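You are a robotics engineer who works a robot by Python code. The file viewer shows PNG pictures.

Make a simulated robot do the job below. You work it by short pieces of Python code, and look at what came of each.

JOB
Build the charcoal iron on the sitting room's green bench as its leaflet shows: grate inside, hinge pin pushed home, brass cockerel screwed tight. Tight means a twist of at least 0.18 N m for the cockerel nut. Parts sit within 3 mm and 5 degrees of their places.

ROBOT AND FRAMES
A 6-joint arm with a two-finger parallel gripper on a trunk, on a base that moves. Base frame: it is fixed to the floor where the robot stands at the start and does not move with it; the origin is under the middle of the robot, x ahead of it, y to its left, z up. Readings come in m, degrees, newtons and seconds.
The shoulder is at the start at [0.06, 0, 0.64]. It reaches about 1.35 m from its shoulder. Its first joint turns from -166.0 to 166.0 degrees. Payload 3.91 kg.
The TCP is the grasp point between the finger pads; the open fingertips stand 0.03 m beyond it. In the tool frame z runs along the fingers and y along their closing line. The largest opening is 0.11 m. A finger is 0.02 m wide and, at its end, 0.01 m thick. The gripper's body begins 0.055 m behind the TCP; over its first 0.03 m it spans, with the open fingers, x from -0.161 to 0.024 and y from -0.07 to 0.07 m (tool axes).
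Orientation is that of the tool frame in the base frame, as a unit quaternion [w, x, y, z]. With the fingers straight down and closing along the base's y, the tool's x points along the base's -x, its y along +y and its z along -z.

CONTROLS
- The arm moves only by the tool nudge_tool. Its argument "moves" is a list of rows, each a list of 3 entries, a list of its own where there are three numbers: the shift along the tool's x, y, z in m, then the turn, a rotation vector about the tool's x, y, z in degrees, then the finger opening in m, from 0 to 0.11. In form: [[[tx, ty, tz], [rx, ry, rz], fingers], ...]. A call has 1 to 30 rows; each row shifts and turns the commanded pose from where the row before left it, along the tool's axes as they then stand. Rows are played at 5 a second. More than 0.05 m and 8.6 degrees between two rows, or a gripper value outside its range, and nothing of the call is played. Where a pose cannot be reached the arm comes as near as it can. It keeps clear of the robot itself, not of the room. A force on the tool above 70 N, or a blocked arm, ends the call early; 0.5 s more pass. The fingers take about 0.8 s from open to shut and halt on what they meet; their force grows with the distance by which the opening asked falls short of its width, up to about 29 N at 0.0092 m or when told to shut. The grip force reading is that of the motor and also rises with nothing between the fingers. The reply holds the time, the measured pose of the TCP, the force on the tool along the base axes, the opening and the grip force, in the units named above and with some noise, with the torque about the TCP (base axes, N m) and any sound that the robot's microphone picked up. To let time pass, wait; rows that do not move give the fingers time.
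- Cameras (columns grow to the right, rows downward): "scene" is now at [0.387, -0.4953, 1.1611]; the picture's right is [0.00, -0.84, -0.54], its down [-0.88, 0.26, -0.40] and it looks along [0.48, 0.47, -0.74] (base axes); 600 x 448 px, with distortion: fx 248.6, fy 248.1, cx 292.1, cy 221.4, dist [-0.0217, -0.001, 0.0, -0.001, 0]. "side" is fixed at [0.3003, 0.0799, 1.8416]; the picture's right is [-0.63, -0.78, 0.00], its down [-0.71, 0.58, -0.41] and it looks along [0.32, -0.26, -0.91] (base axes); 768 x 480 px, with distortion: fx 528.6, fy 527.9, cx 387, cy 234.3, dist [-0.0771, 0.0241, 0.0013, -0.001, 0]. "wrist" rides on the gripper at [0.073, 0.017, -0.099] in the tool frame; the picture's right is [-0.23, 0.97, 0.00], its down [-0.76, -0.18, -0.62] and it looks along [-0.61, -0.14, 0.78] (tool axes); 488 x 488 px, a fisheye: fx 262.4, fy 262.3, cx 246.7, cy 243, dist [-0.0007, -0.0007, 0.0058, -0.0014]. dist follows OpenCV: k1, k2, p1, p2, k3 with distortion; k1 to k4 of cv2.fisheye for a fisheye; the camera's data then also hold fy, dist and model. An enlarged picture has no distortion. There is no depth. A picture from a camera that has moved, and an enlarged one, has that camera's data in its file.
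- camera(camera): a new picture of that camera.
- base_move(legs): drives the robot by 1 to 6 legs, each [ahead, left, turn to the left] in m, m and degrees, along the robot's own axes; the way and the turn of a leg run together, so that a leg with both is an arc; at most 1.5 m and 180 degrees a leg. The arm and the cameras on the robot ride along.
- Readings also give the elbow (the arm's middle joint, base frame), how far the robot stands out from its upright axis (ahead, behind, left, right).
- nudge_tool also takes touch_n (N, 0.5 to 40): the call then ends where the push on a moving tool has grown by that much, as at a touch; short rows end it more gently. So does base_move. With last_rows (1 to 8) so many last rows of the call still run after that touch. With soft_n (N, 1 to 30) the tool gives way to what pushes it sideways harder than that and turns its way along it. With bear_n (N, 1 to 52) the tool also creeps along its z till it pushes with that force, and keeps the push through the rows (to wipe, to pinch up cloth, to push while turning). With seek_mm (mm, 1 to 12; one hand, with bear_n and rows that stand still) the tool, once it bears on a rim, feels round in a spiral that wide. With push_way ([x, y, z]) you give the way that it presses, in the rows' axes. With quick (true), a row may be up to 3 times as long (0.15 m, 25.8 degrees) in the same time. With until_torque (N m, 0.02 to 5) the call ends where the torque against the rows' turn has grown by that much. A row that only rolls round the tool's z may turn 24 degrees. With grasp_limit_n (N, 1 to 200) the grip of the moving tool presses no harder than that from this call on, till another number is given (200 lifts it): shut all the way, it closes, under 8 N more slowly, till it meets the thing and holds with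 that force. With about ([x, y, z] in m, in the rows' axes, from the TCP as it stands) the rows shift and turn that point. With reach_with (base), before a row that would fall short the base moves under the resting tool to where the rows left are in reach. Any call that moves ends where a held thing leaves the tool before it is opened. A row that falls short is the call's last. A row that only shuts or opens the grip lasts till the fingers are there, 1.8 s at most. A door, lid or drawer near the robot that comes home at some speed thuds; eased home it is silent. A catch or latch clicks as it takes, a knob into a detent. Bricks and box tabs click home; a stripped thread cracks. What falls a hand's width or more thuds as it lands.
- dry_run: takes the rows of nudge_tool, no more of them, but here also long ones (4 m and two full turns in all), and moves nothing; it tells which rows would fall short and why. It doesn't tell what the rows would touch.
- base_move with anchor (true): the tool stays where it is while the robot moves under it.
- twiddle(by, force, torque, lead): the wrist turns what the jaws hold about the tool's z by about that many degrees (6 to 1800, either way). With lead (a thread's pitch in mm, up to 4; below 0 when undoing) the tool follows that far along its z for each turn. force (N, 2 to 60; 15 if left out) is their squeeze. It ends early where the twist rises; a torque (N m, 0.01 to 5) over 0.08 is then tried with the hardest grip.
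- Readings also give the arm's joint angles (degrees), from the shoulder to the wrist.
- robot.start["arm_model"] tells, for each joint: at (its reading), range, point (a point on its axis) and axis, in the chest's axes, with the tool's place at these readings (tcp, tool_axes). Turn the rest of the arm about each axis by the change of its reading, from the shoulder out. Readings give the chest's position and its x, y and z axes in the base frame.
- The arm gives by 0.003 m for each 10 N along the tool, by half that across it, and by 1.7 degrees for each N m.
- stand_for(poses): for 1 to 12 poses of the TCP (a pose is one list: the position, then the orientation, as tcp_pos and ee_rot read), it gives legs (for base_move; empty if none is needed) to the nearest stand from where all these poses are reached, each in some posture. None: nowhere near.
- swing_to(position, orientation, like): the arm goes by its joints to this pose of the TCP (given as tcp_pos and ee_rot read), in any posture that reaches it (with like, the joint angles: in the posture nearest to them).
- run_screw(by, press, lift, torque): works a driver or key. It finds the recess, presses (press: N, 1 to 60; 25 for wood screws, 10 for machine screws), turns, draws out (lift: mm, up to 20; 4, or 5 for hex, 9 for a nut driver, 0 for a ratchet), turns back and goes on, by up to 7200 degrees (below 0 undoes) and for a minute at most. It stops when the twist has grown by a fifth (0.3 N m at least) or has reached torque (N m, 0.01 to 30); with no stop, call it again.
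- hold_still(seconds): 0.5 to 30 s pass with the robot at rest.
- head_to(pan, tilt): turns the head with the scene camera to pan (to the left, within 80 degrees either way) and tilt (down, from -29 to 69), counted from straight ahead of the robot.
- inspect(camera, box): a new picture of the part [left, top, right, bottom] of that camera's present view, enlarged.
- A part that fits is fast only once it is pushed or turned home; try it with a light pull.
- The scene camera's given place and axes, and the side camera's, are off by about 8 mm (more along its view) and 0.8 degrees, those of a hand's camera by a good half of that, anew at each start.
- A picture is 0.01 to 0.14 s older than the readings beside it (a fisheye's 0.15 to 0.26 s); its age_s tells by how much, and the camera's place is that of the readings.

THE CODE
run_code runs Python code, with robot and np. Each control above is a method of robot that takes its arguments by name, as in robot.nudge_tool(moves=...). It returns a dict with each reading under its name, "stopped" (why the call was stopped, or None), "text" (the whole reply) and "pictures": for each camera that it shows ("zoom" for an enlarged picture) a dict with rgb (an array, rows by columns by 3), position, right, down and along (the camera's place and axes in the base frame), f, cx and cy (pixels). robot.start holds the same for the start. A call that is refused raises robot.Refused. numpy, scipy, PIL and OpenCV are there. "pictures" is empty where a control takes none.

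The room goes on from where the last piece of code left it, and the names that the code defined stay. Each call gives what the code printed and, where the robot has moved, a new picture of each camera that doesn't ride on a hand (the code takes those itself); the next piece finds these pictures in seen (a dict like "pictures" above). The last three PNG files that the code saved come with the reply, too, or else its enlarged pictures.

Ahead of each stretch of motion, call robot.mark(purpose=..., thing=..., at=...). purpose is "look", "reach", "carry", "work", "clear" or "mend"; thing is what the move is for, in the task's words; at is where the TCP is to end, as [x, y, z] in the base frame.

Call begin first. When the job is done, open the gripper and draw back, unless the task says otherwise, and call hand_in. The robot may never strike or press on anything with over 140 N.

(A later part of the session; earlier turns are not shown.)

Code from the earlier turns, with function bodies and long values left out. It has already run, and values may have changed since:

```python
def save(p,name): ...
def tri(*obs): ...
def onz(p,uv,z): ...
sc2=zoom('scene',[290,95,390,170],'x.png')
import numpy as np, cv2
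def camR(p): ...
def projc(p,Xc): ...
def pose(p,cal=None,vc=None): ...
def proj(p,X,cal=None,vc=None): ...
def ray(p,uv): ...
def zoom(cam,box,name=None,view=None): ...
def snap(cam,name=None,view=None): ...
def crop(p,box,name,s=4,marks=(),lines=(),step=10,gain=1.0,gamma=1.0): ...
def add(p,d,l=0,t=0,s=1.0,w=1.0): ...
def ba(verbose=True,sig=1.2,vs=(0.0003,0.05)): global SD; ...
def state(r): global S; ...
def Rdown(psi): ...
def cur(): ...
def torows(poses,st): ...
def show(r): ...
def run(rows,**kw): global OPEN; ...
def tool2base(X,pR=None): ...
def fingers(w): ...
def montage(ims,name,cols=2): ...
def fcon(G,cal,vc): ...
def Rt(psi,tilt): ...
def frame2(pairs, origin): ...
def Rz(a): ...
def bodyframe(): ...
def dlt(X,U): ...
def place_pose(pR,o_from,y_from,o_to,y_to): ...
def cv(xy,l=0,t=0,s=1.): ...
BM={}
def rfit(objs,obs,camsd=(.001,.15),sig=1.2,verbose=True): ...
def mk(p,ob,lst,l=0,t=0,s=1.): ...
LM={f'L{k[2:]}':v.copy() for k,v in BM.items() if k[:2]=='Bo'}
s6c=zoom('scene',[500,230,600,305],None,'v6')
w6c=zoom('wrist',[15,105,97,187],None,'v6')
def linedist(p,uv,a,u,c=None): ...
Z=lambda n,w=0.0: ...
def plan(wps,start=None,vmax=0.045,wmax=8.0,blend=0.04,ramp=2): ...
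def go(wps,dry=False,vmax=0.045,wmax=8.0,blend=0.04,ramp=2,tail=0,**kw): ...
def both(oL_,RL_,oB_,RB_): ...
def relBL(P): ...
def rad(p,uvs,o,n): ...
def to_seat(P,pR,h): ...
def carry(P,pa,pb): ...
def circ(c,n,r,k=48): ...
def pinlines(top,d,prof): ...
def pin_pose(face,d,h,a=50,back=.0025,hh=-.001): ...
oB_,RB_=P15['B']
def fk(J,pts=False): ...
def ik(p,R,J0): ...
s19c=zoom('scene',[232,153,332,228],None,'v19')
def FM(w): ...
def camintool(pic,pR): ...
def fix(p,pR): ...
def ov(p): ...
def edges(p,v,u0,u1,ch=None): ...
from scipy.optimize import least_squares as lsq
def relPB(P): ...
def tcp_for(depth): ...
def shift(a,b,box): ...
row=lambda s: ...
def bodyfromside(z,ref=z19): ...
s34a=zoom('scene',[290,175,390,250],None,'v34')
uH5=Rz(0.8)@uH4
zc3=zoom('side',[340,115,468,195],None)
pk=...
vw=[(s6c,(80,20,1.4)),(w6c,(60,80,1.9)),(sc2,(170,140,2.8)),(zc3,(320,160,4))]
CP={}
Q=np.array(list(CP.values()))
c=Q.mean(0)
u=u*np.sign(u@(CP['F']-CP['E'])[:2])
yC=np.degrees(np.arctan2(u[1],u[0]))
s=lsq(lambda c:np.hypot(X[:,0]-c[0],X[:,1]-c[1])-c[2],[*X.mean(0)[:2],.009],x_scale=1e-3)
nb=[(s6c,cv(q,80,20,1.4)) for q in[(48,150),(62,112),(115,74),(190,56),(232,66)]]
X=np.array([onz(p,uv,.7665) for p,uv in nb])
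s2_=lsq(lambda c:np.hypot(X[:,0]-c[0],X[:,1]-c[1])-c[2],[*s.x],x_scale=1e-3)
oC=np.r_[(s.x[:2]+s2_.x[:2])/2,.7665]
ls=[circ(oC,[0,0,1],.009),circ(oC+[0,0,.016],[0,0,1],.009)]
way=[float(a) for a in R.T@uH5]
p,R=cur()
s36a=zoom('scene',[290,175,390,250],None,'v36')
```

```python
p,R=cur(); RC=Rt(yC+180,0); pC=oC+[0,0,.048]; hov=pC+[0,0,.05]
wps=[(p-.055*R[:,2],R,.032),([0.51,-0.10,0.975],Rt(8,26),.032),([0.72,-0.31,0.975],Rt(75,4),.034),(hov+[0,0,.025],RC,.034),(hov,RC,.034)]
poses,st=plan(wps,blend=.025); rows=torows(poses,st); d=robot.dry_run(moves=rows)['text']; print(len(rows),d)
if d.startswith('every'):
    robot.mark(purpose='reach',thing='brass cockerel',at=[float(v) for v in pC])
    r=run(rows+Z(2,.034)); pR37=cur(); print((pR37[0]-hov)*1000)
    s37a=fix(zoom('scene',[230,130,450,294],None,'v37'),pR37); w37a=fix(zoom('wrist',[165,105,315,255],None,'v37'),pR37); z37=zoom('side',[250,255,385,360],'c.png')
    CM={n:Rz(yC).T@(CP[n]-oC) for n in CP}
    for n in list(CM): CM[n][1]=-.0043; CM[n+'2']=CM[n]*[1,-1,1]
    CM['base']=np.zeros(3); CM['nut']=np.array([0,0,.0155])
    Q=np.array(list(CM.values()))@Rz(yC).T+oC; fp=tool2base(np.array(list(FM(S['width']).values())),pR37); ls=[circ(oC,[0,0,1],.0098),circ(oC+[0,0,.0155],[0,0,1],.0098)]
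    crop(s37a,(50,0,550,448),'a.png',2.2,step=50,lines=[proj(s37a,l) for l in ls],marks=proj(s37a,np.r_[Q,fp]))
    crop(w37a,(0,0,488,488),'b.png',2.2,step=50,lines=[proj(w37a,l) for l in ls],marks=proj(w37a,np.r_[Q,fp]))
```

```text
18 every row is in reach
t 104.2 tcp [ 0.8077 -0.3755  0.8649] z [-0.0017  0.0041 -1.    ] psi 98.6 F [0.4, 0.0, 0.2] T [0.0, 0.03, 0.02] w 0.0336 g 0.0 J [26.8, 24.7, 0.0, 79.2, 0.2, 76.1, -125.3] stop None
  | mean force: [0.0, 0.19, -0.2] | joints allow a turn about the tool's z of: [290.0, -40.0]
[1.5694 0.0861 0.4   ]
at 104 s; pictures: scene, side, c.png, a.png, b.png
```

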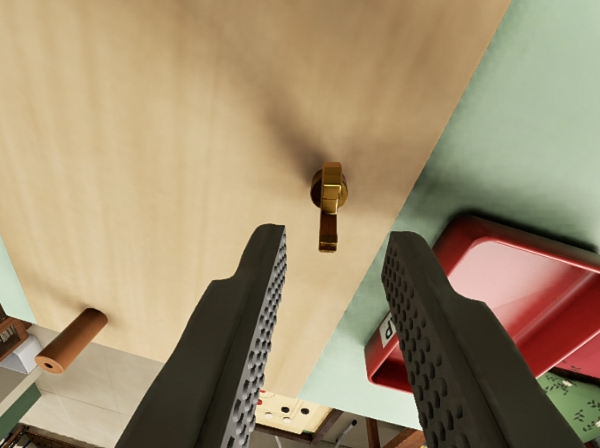

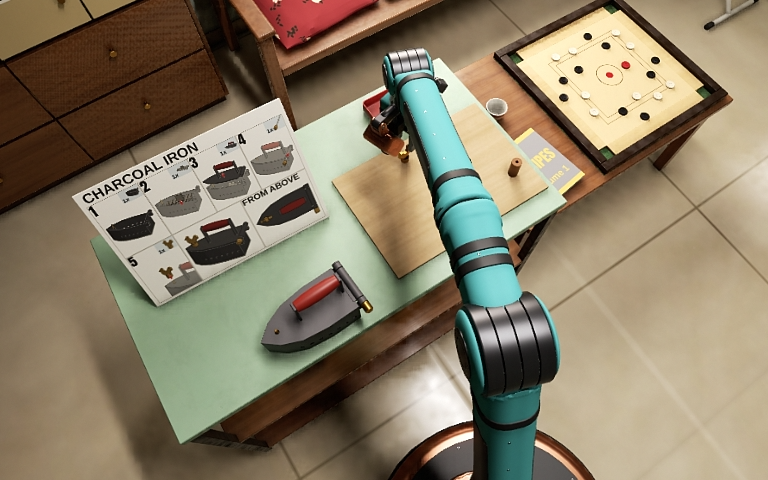

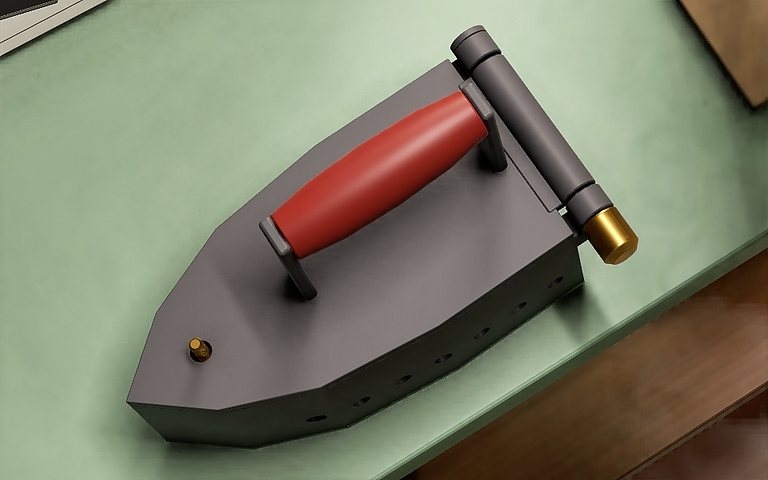

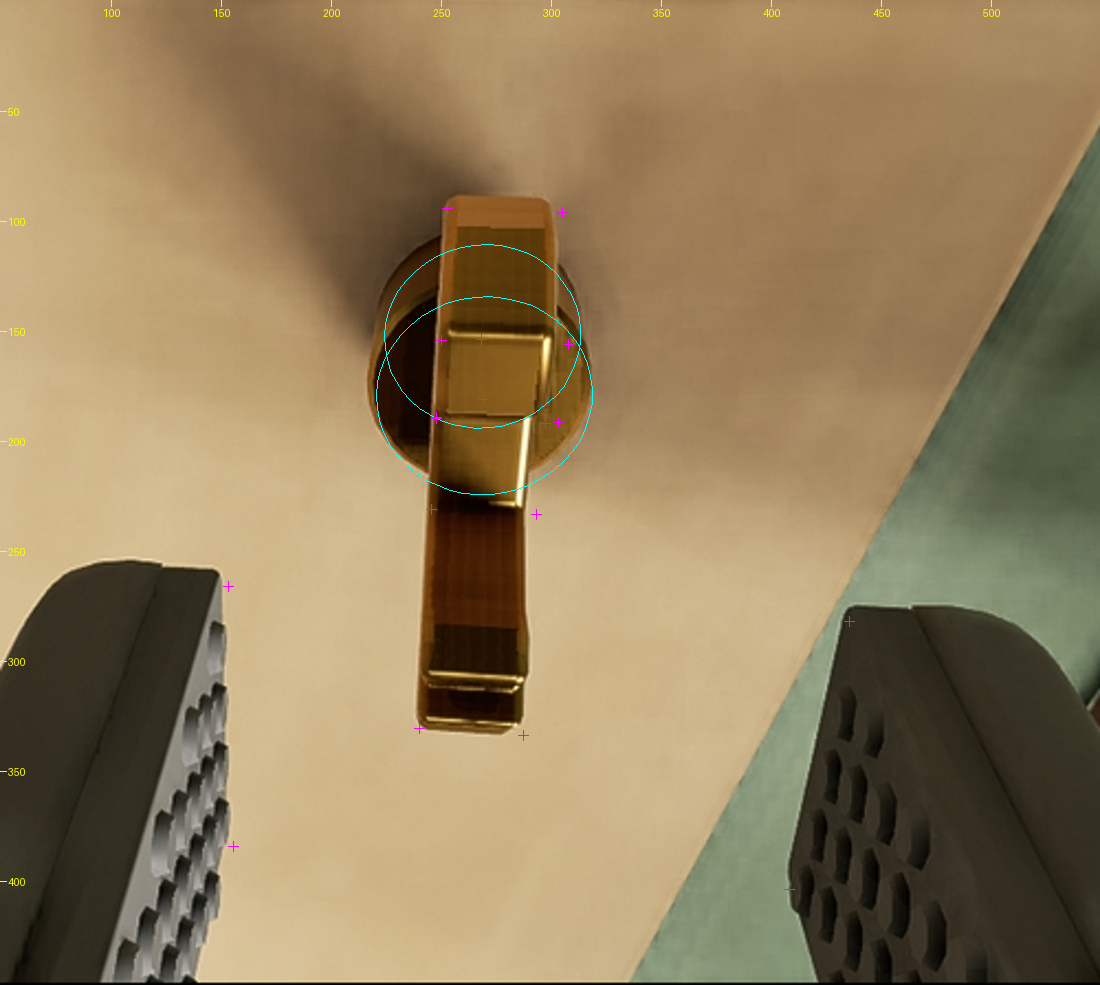

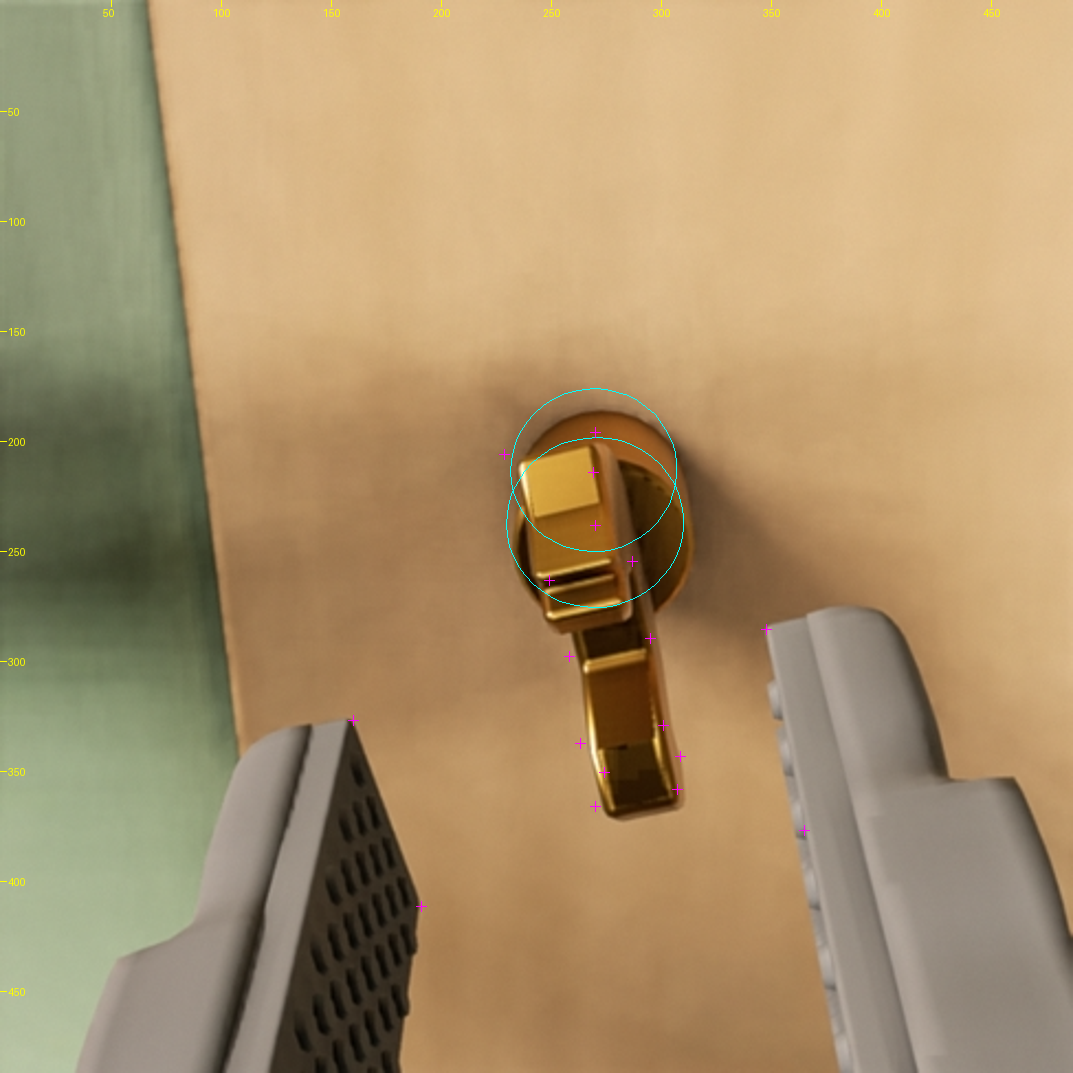

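```python
for n in 'ABCDEF': CM[n+'m']=CM[n]*[1,0,1]
o37=mk(s37a,'C',{'base':(476,324),'nut':(479,383),'Fm':(471,731),'Em':(498,197),'Dm':(498,334),'Cm':(491,414)},50,0,2.2)+mk(s37a,'F',{'Fmp':(219,569),'Fmm':(846,606),'Fpm':(789,878)},50,0,2.2)
o37+=mk(w37a,'C',{'base':(602,492),'nut':(604,543),'Fm':(560,453),'Dm':(634,745)},s=2.2)+mk(w37a,'F',{'Fpp':(767,626),'Fpm':(351,719),'Fmm':(420,905)},s=2.2)
P37,C37=rfit({'C':(CM,oC,Rz(yC),[.003,.003,.003,.1,.1,1.5]),'F':(FM(S['width']),*pR37,[.0001]*3+[.03]*3)},o37,camsd=(.0007,.2))
oC2,RC2=P37['C']; yC2=np.degrees(np.arctan2(RC2[1,0],RC2[0,0])); print(oC2,yC2)
RC=Rt(yC2+180,0); pC=oC2+[0,0,.0478]
robot.mark(purpose='reach',thing='brass cockerel',at=[float(v) for v in pC])
r=go([(pC,RC,.022)],vmax=.015,ramp=1,tail=2); pR38=cur(); print((pR38[0]-pC)*1000)
s38a=fix(zoom('scene',[260,190,420,309],None,'v38'),pR38); w38a=fix(zoom('wrist',[190,160,300,270],None,'v38'),pR38)
oe=tool2base([0,0,.0478],pR38)[0]; Q=np.array([CM[n] for n in CM if n[-1]=='m'])@(pR38[1]@np.diag([1,-1,-1.])).T+oe; fp=tool2base(np.array(list(FM(S['width']).values())),pR38); ls=[circ(oe,[0,0,1],.0099),circ(oe+[0,0,.0155],[0,0,1],.0099)]
crop(s38a,(50,0,550,448),'a.png',2.2,step=50,lines=[proj(s38a,l) for l in ls],marks=proj(s38a,np.r_[Q,fp]))
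crop(w38a,(0,0,488,488),'b.png',2.2,step=50,lines=[proj(w38a,l) for l in ls],marks=proj(w38a,np.r_[Q,fp]))
```

```text
worst [(20.4, 'wristT', 'Dm'), (8.3, 'wristT', 'nut'), (7.7, 'wristT', 'base'), (6.3, 'wristT', 'Fm'), (5.0, 'sceneT', 'Fm')] rms 6.45
C d mm [-0.19 -0.35 -0.92] deg [0.24 0.06 0.29] sd [0.18 0.19 0.34] [0.09 0.09 0.32]
F d mm [-0.    0.03 -0.06] deg [ 0. -0.  0.] sd [0.1 0.1 0.1] [0.03 0.03 0.03]
('sceneT', 'v37T') [ 0.64 -0.9  -0.55] [-0.12  0.08 -0.05]
('wristT', 'v37T') [-0.5  -0.35  3.65] [-0.55 -0.23  0.05]
[ 0.8059 -0.3759  0.7656] -80.9917603089622
t 106.0 tcp [ 0.8057 -0.3766  0.8135] z [-0.0026 -0.003  -1.    ] psi 98.76 F [0.6, -0.4, 0.1] T [0.0, -0.02, -0.03] w 0.0213 g 0.1 J [26.7, 25.5, 0.0, 83.2, -0.2, 71.0, -125.6] stop None
  | mean force: [-0.06, -0.47, -0.45] | joints allow a turn about the tool's z of: [290.0, -40.0]
[-0.2395 -0.6612  0.1172]
at 106 s; pictures: scene, side, a.png, b.png
```

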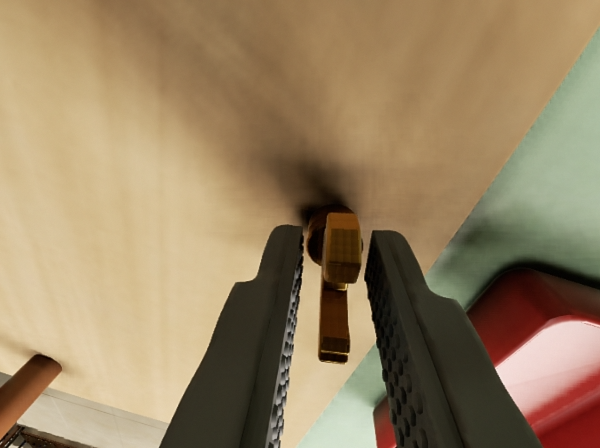

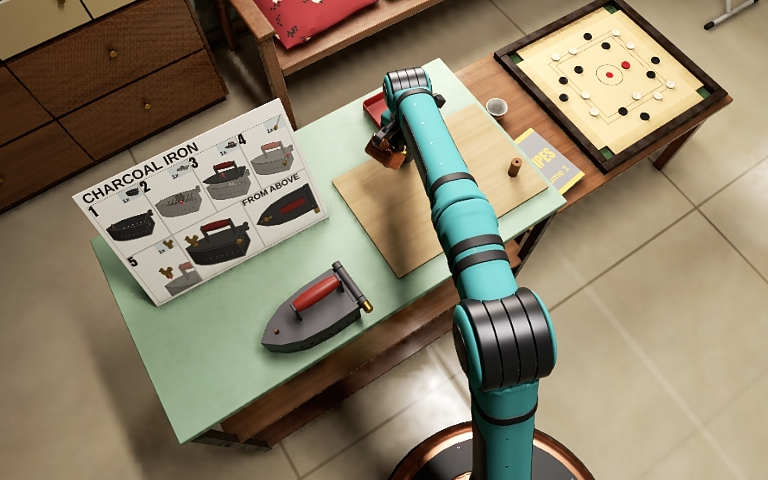

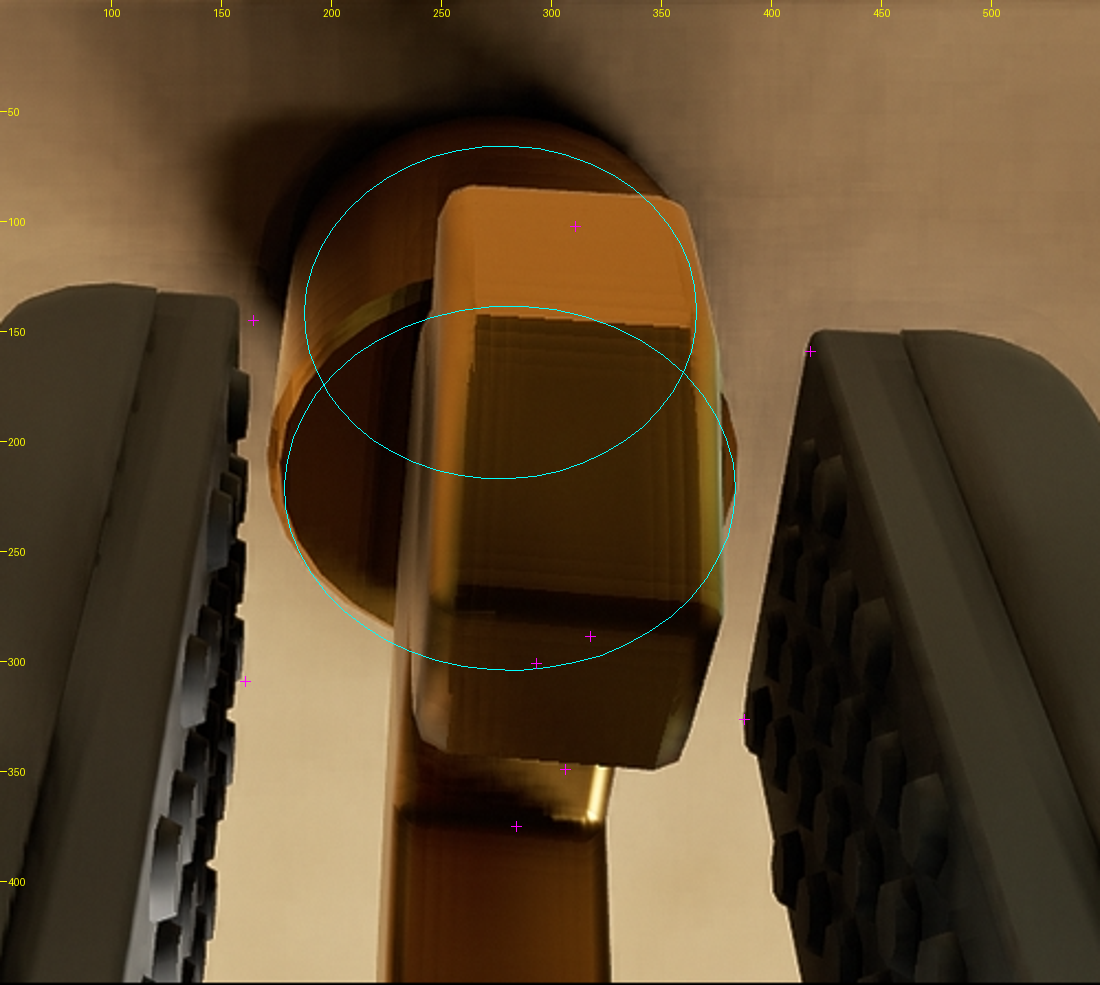

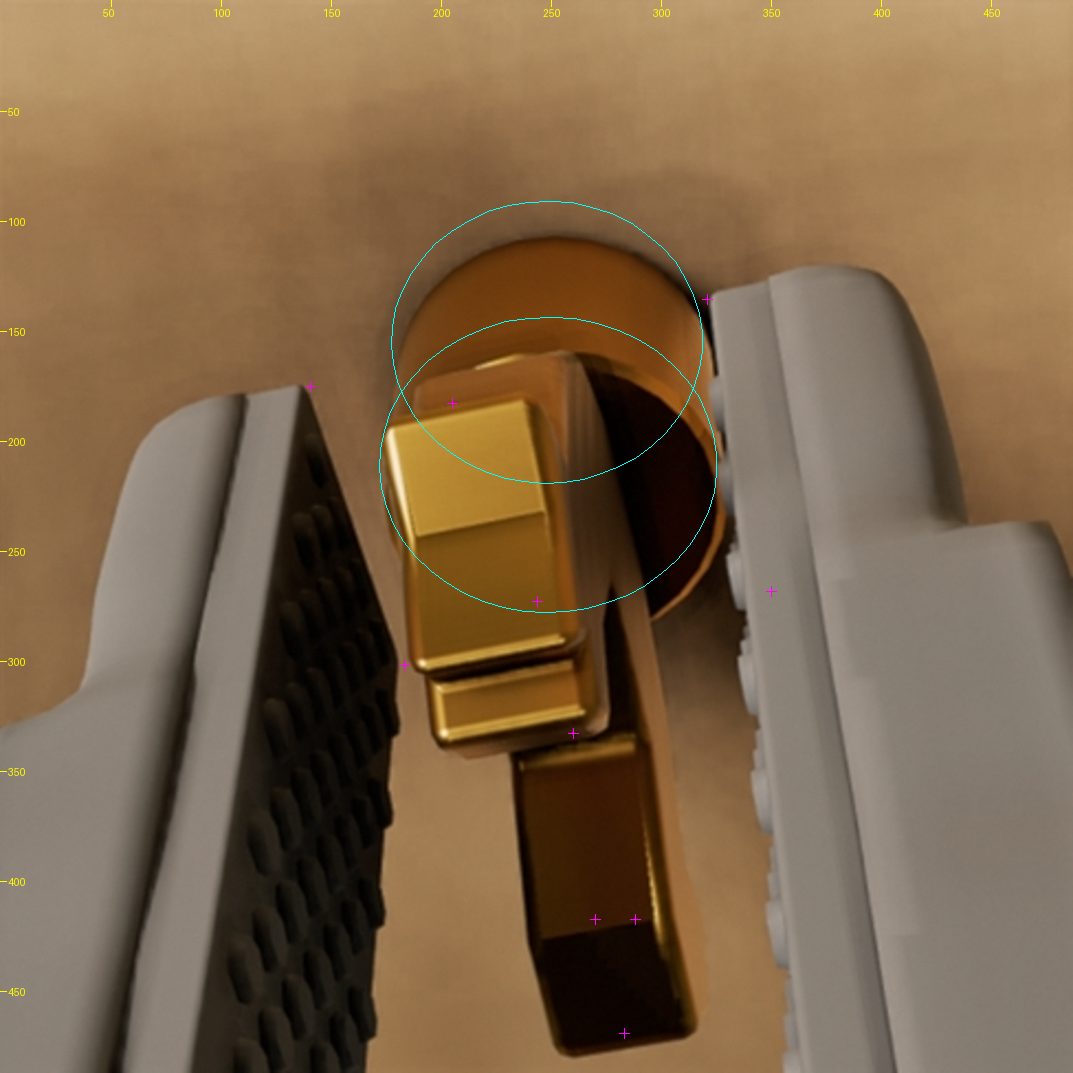

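```python
r=run([[[-.0016,0,-.0012],[0,0,0],.018],[[0,0,0],[0,0,0],.018]]+Z(2)); pR39=cur()
s39a=fix(zoom('scene',[260,190,420,309],None,'v39'),pR39); w39a=fix(zoom('wrist',[190,160,300,270],None,'v39'),pR39)
def covl(pR,w,h=.0475):
    oe=tool2base([0,0,h],pR)[0]; Q=np.array([CM[n] for n in CM if n[-1]=='m'])@(pR[1]@np.diag([1,-1,-1.])).T+oe; fp=tool2base(np.array(list(FM(w).values())),pR); z=pR[1][:,2]
    return [circ(oe,z,.0099),circ(oe-.0155*z,z,.0099)],np.r_[Q,fp]
ls,mks=covl(pR39,S['width'])
crop(s39a,(50,0,550,448),'a.png',2.2,step=50,lines=[proj(s39a,l) for l in ls],marks=proj(s39a,mks),gamma=.7)
crop(w39a,(0,0,488,488),'b.png',2.2,step=50,lines=[proj(w39a,l) for l in ls],marks=proj(w39a,mks),gamma=.8)
```

```text
t 107.0 tcp [ 0.8055 -0.3734  0.8142] z [ 0.0028  0.0002 -1.    ] psi 98.92 F [1.7, -0.5, -0.1] T [0.0, -0.01, 0.0] w 0.0178 g 28.8 J [26.7, 25.4, 0.0, 83.4, 0.1, 70.9, -125.7] stop None
  | mean force: [0.02, 0.14, -0.21] | joints allow a turn about the tool's z of: [290.0, -40.0]
at 107 s; pictures: scene, side, a.png, b.png
```

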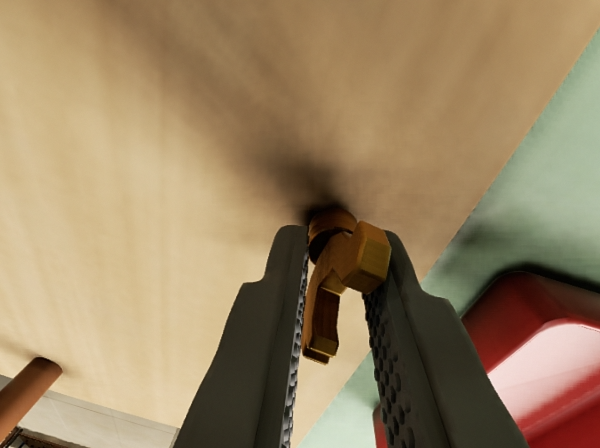

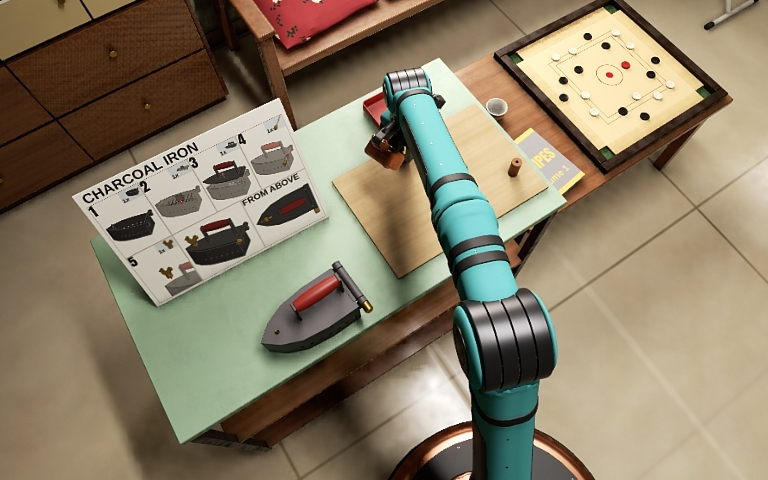

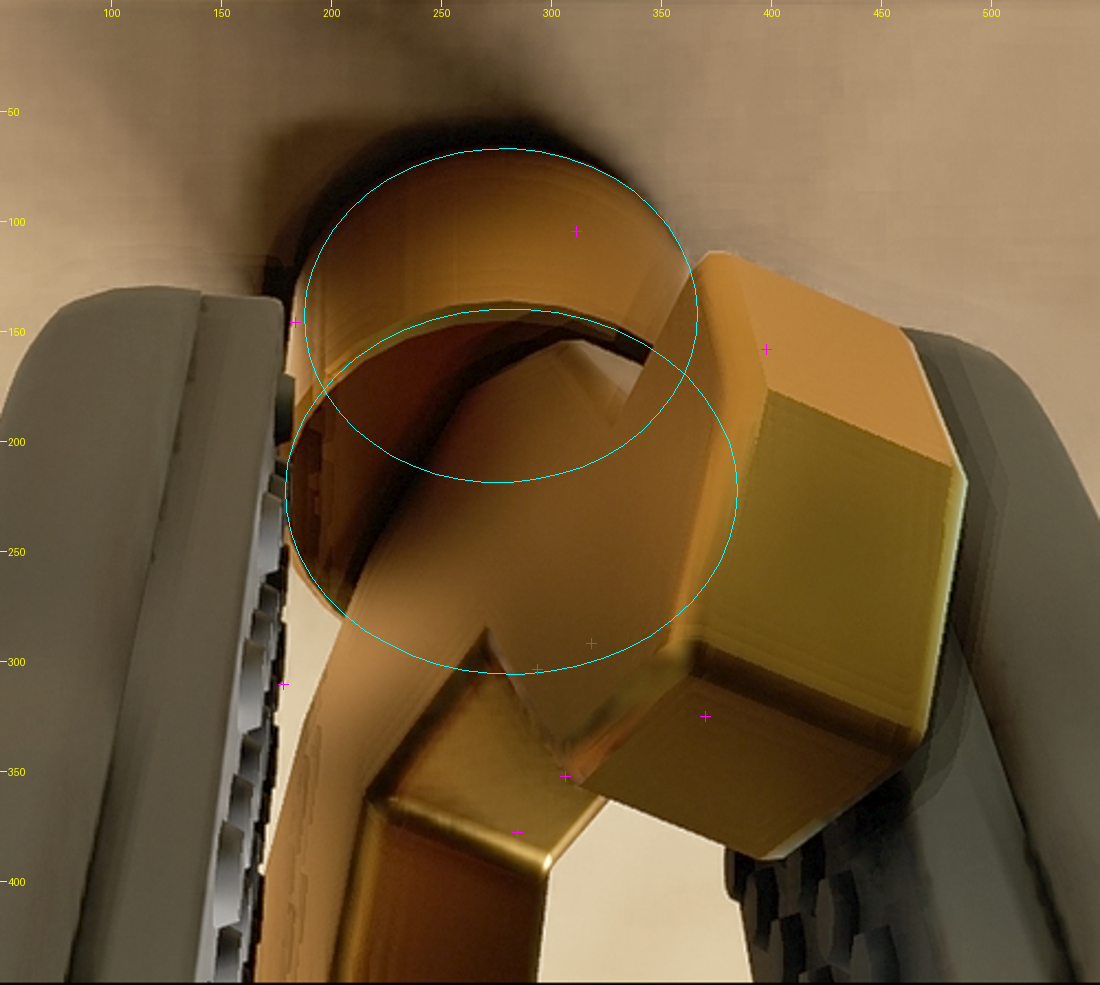

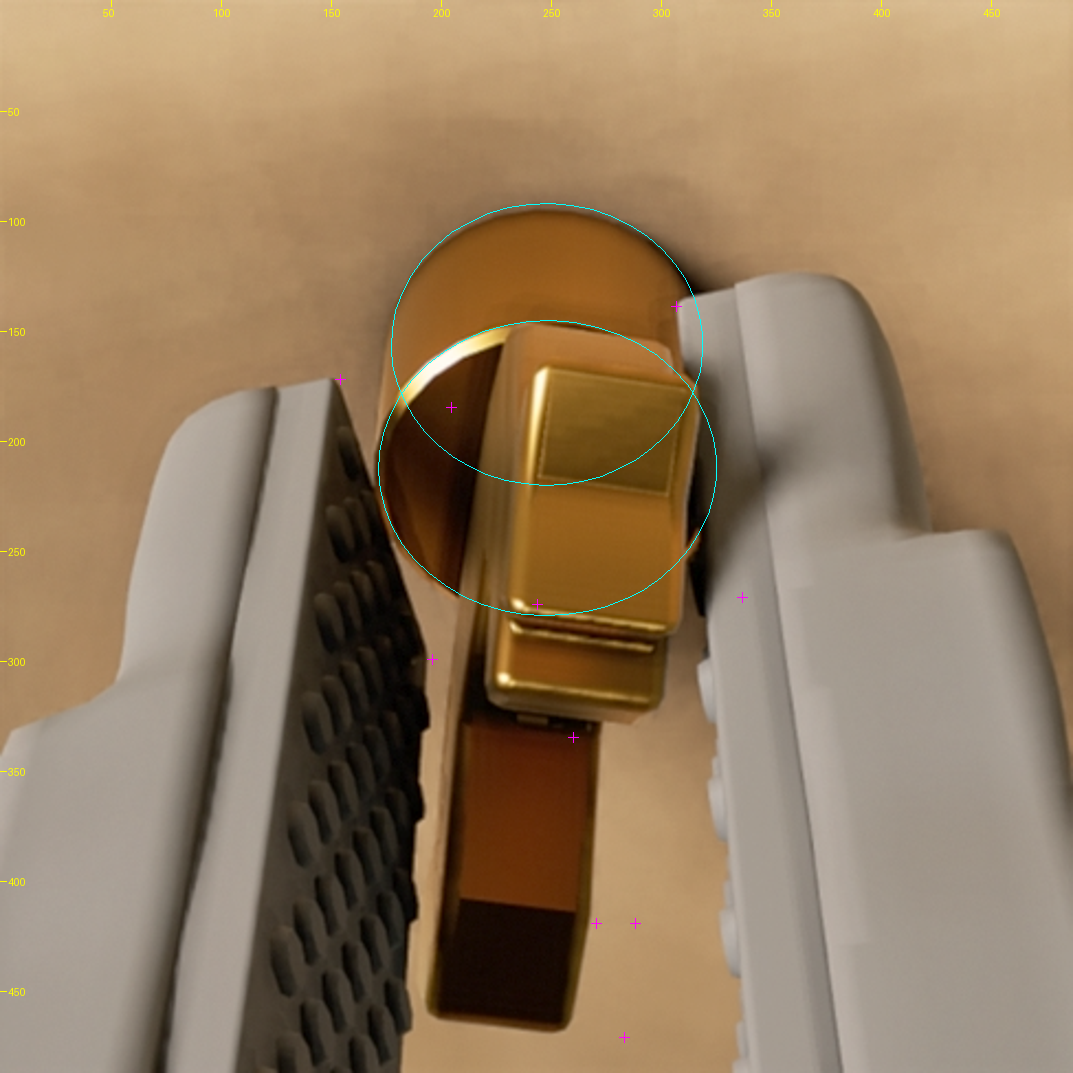

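```python
p,R=cur()
robot.mark(purpose='mend',thing='brass cockerel',at=[float(v) for v in p+[0,0,.004]])
r=run(Z(1,.026)+[[[0,0,-.002],[0,0,8],.026],[[0,0,-.002],[0,0,8],.026],[[0,0,0],[0,0,5],.026],[[0,0,0],[0,0,0],.022]]+Z(2)); pR40=cur()
s40a=fix(zoom('scene',[260,190,420,309],None,'v40'),pR40); w40a=fix(zoom('wrist',[190,160,300,270],None,'v40'),pR40)
ls,mks=covl(pR40,S['width'],.0515)
crop(s40a,(50,0,550,448),'a.png',2.2,step=50,lines=[proj(s40a,l) for l in ls],marks=proj(s40a,mks),gamma=.7)
crop(w40a,(0,0,488,488),'b.png',2.2,step=50,lines=[proj(w40a,l) for l in ls],marks=proj(w40a,mks),gamma=.8)
```

```text
t 109.4 tcp [ 0.8055 -0.3761  0.8191] z [-0.0016 -0.0013 -1.    ] psi 78.23 F [0.6, 0.1, 0.0] T [-0.01, 0.02, -0.02] w 0.0075 g 29.4 J [26.7, 25.4, 0.0, 82.9, -0.1, 71.5, -104.8] stop None
  | mean force: [-0.11, -0.13, 0.67] | joints allow a turn about the tool's z of: [270.0, -60.0]
at 109 s; pictures: scene, side, a.png, b.png
```

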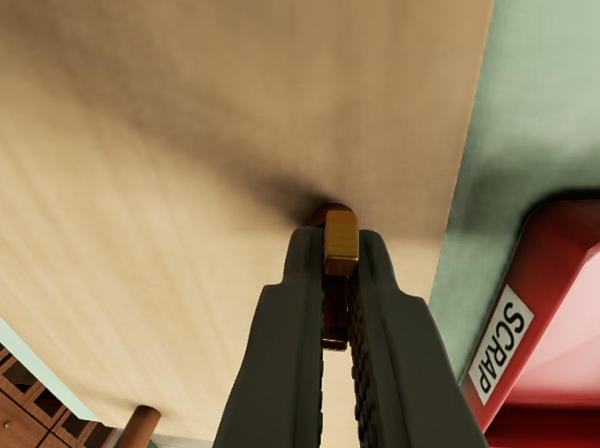

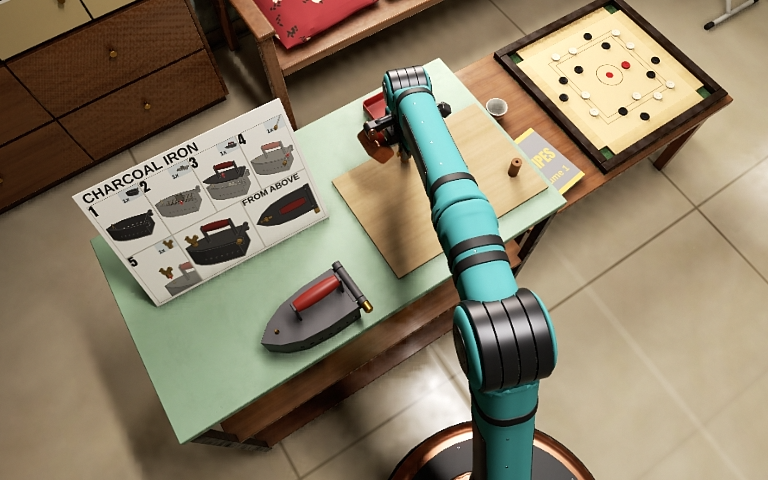

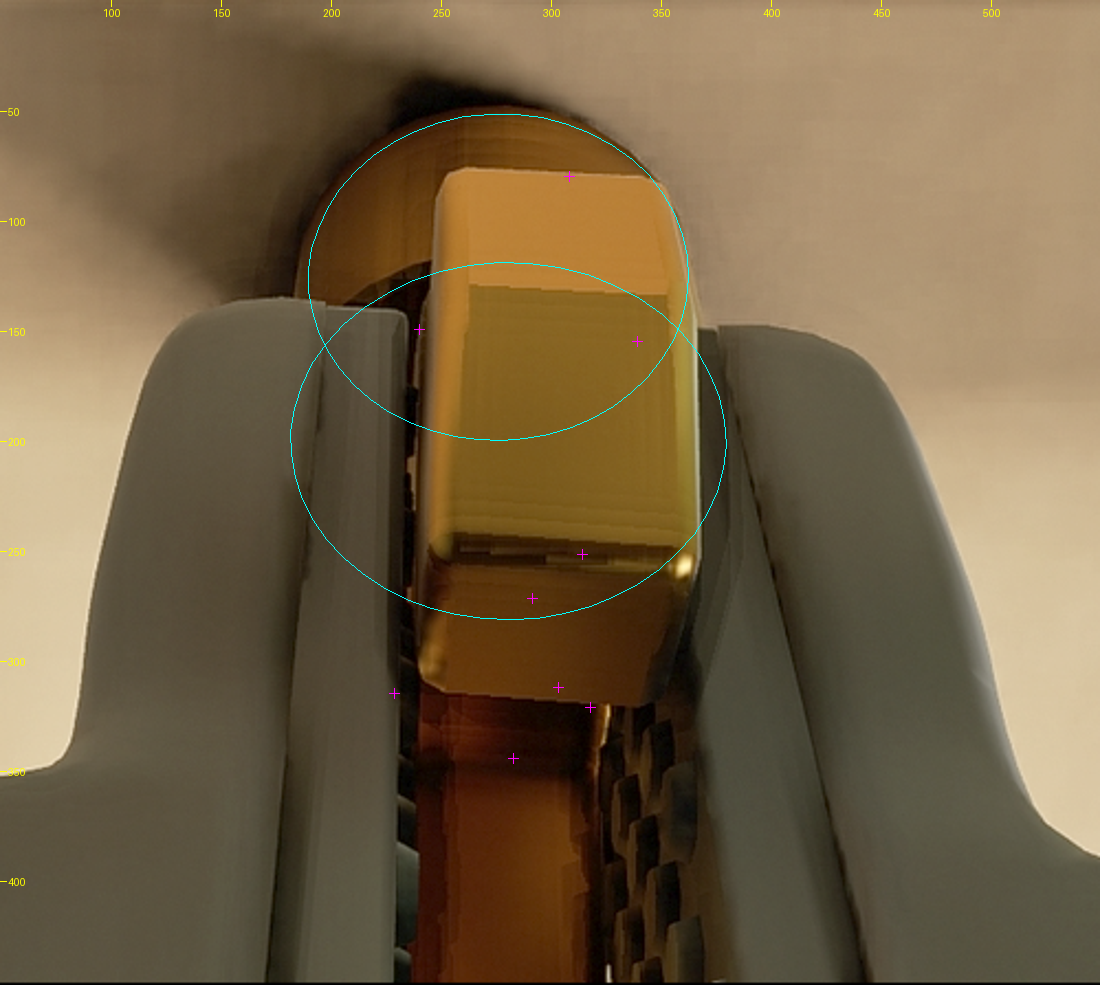

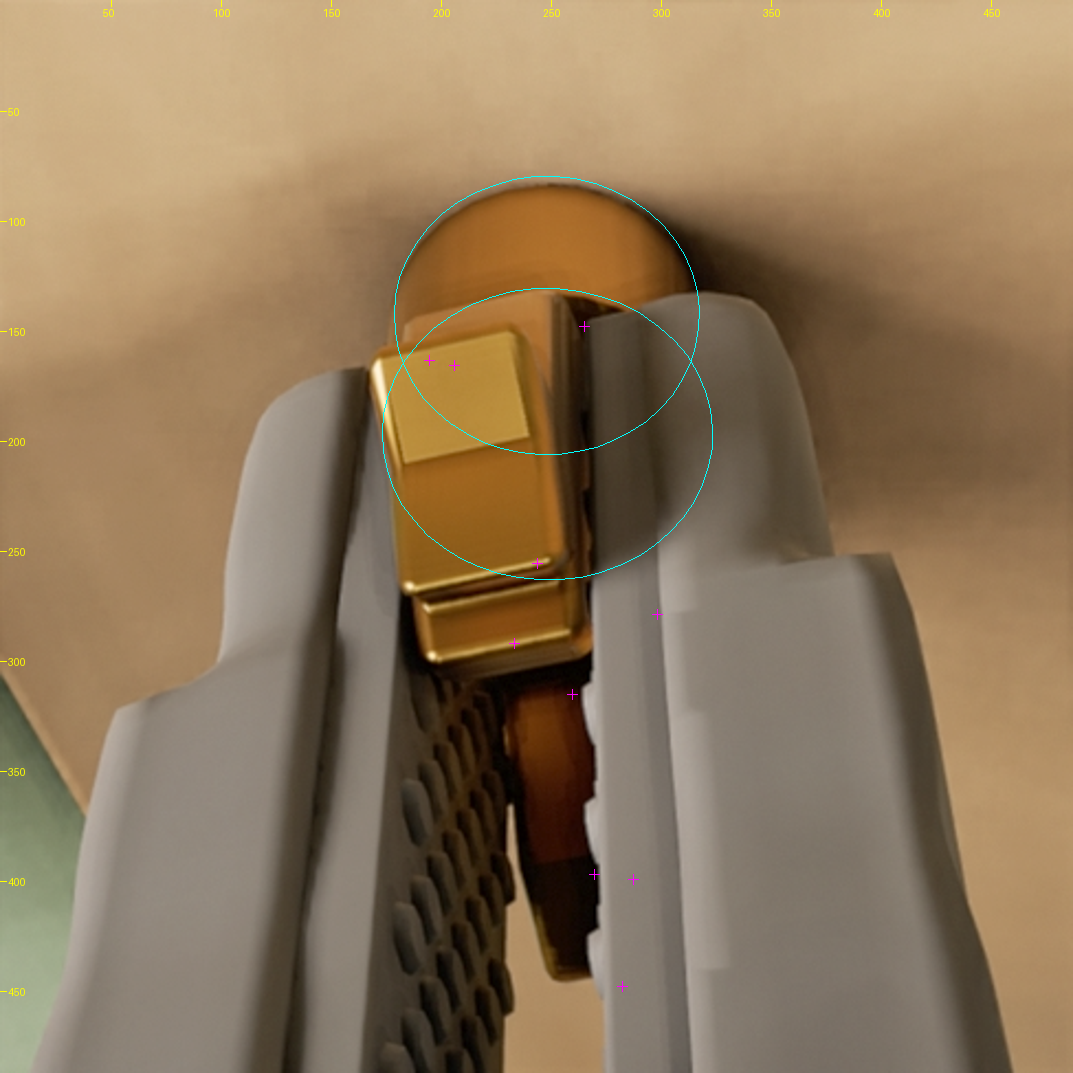

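```python
BM.update({'l'+k:v*[1,-1,1]*[1,1,1]+[0,0,.0053] for k,v in LM.items() if k in('L0','Lf1','Lf2','Lf3','Lf4','Ln1','Ln2','Ln3','Ln4','Lh','Pf','Pr')})
o=mk(z37,'B',{'stud':(195,342),'Bb0':(167,441),'Bbn1':(253,448),'Bbn2':(348,428),'Bbn4':(585,282),'lL0':(127,401),'lLf4':(448,59),'lLn4':(574,233),'lPf':(274,236),'lPr':(477,100)})
Pq,_=rfit({'B':(BM,oB_,RB_,[.008,.008,.0002,.02,.02,3])},o,camsd=(1e-5,1e-3)); oB3,RB3=Pq['B']; stud=oB3+RB3@BM['stud']; print(stud,np.degrees(np.arctan2(RB3[1,0],RB3[0,0])))
HB=.051; RS=Rt(165,0); hov=stud+[0,0,HB+.022]; p,R=cur()
wps=[(p+[0,0,.05],R,0),([0.765,-0.28,0.975],Rt(100,0),0),([0.675,0.02,0.985],Rt(152,0),0),(hov+[0,0,.025],RS,0),(hov,RS,0)]
poses,st=plan(wps,vmax=.035,blend=.025,ramp=4); rows=torows(poses,st); d=robot.dry_run(moves=rows)['text']; print(len(rows),d)
if d.startswith('every'):
    robot.mark(purpose='carry',thing='brass cockerel',at=[float(v) for v in stud+[0,0,HB]])
    r=run(rows+Z(2)); pR41=cur(); print((pR41[0]-hov)*1000)
    s41a=fix(zoom('scene',[170,60,500,306],None,'v41'),pR41); w41a=fix(zoom('wrist',[130,70,360,300],None,'v41'),pR41); z41=zoom('side',[220,280,348,360],None)
    bp=np.array([BM[n] for n in BM if n[0]=='l' or n=='stud'])@RB3.T+oB3
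    ls,mks=covl(pR41,S['width'],HB); ls=ls+[circ(stud,[0,0,1],.003)]
    crop(s41a,(0,0,600,448),'a.png',2,step=50,lines=[proj(s41a,l) for l in ls],marks=proj(s41a,bp),gamma=.7)
    crop(w41a,(0,0,488,488),'b.png',2.2,step=50,lines=[proj(w41a,l) for l in ls],marks=proj(w41a,bp),gamma=.7)
    crop(z41,(150,0,650,450),'c.png',2,step=50,lines=[proj(z41,l) for l in ls],marks=proj(z41,bp),gamma=.7)
```

```text
worst [(2.2, 'side', 'stud'), (1.8, 'side', 'lPr'), (1.6, 'side', 'Bbn4'), (1.5, 'side', 'Bbn2'), (1.4, 'side', 'lPf')] rms 1.31
B d mm [8.52 0.26 0.01] deg [-0.    0.    3.07] sd [0.27 0.16 0.2 ] [0.02 0.02 0.12]
('side', None) [-0. -0. -0.] [ 0. -0. -0.]
[0.6285 0.0949 0.854 ] 86.49734639122975
22 every row is in reach
t 115.0 tcp [0.6296 0.0999 0.9244] z [-0.0022 -0.0017 -1.    ] psi 164.94 F [0.3, -0.3, -0.4] T [-0.01, 0.0, 0.0] w 0.0075 g 29.3 J [-9.9, -1.0, 0.0, 106.6, -0.1, 74.4, -155.1] stop None
  | mean force: [-0.16, -0.02, -0.57] | joints allow a turn about the tool's z of: [320.0, -10.0]
[ 1.0906  5.029  -2.6044]
at 115 s; pictures: scene, side, a.png, b.png, c.png
```

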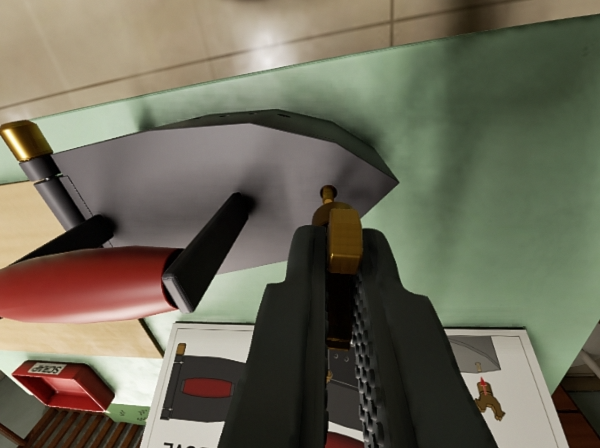

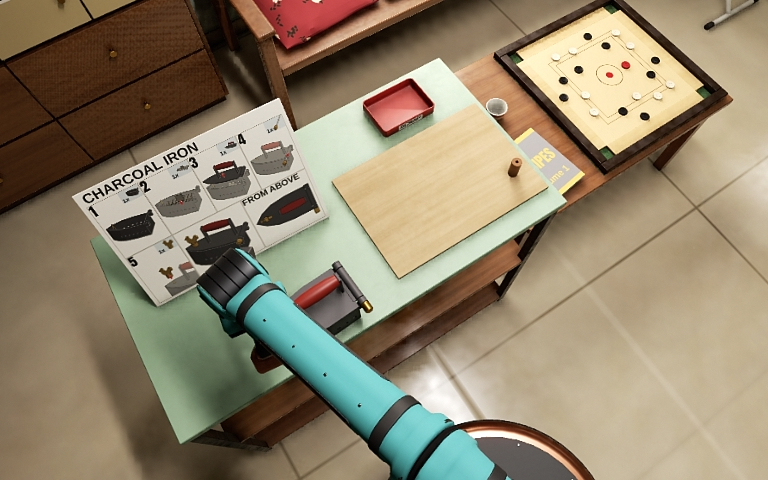

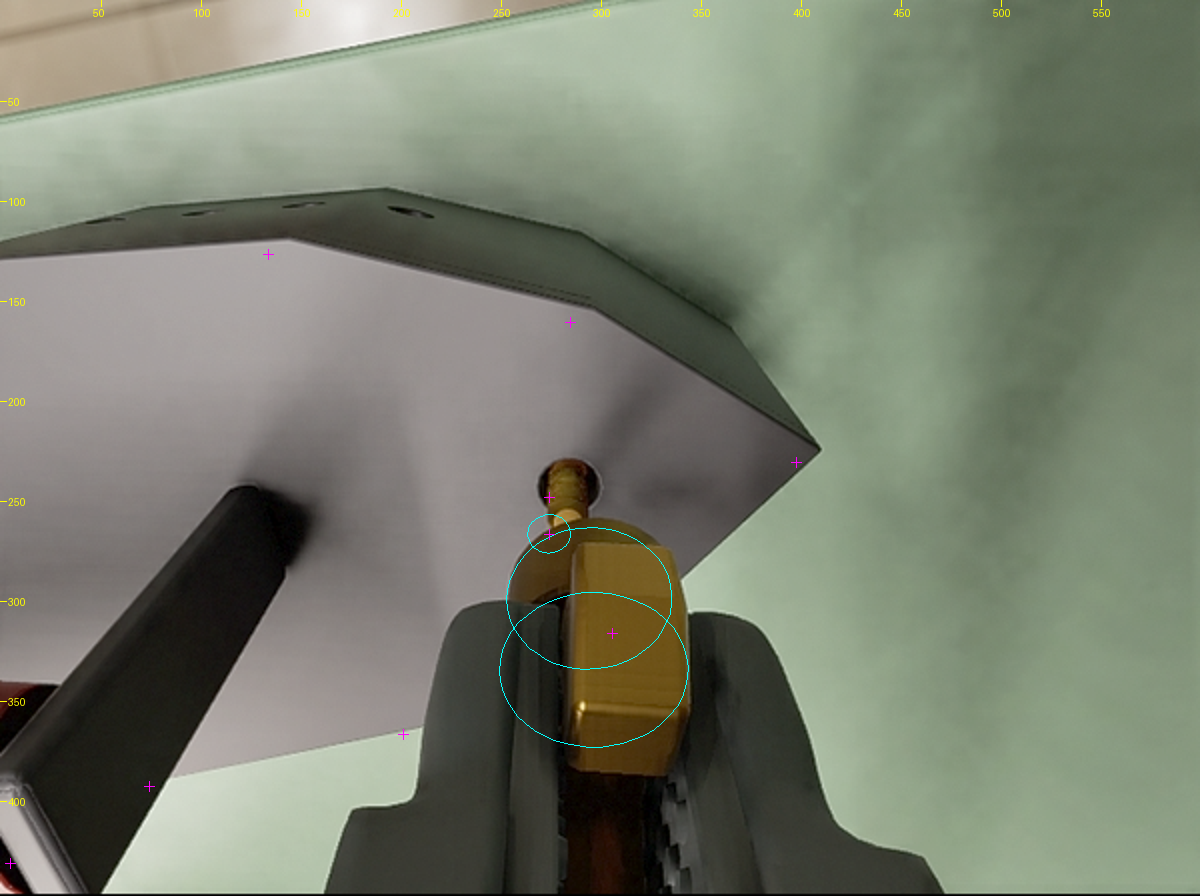

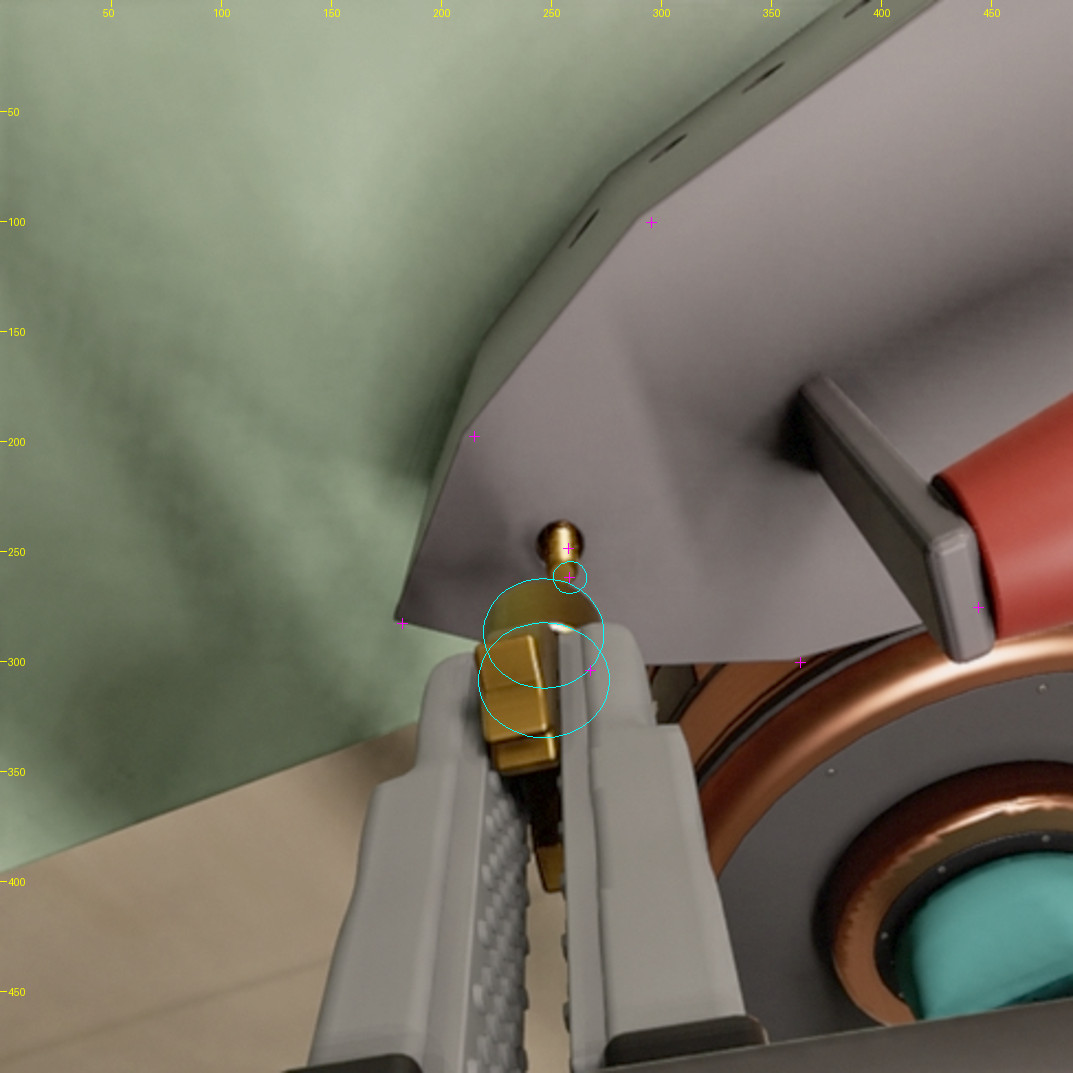

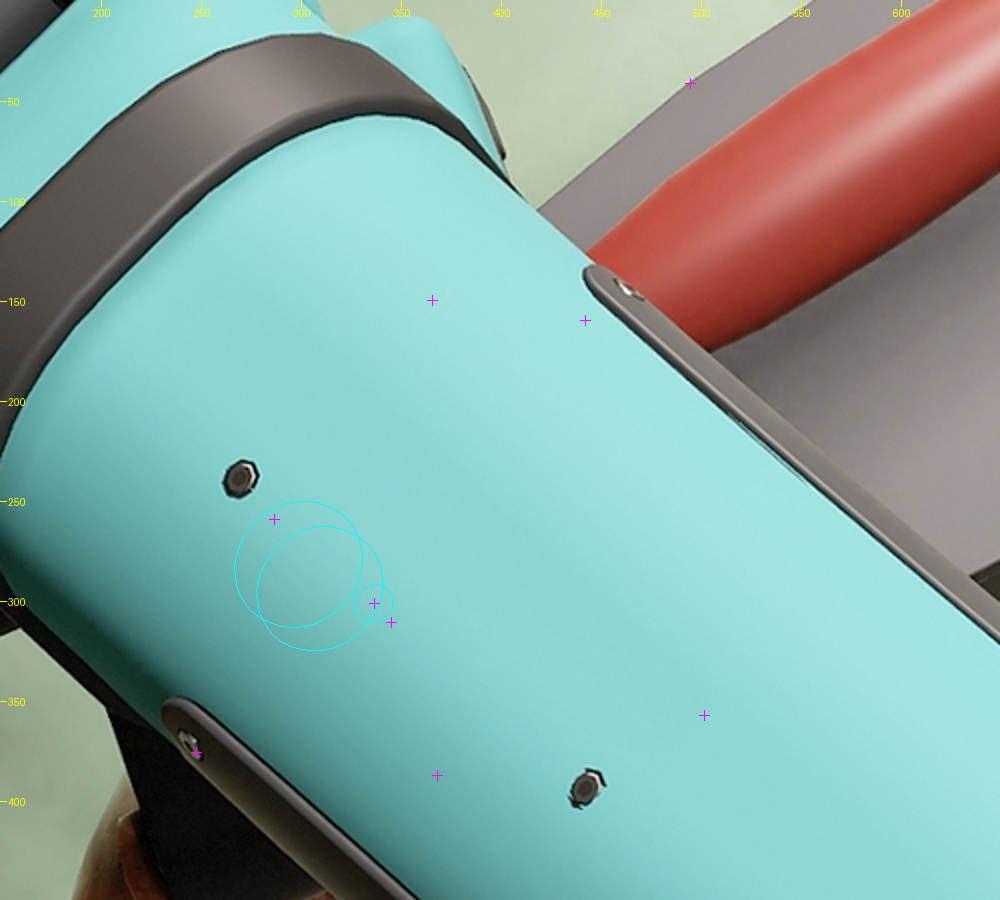

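```python
s41b=fix(zoom('scene',[283,172,383,247],None,'v41'),pR41); w41b=fix(zoom('wrist',[208,160,290,242],None,'v41'),pR41)
crop(s41b,(100,20,520,440),'a.png',2.4,step=50,lines=[proj(s41b,l) for l in ls],marks=proj(s41b,mks[-4:]),gamma=.6)
crop(w41b,(100,70,400,400),'b.png',3,step=50,lines=[proj(w41b,l) for l in ls],marks=proj(w41b,mks[-4:]),gamma=.6)
```

```text
at 115 s; pictures: a.png, b.png
```

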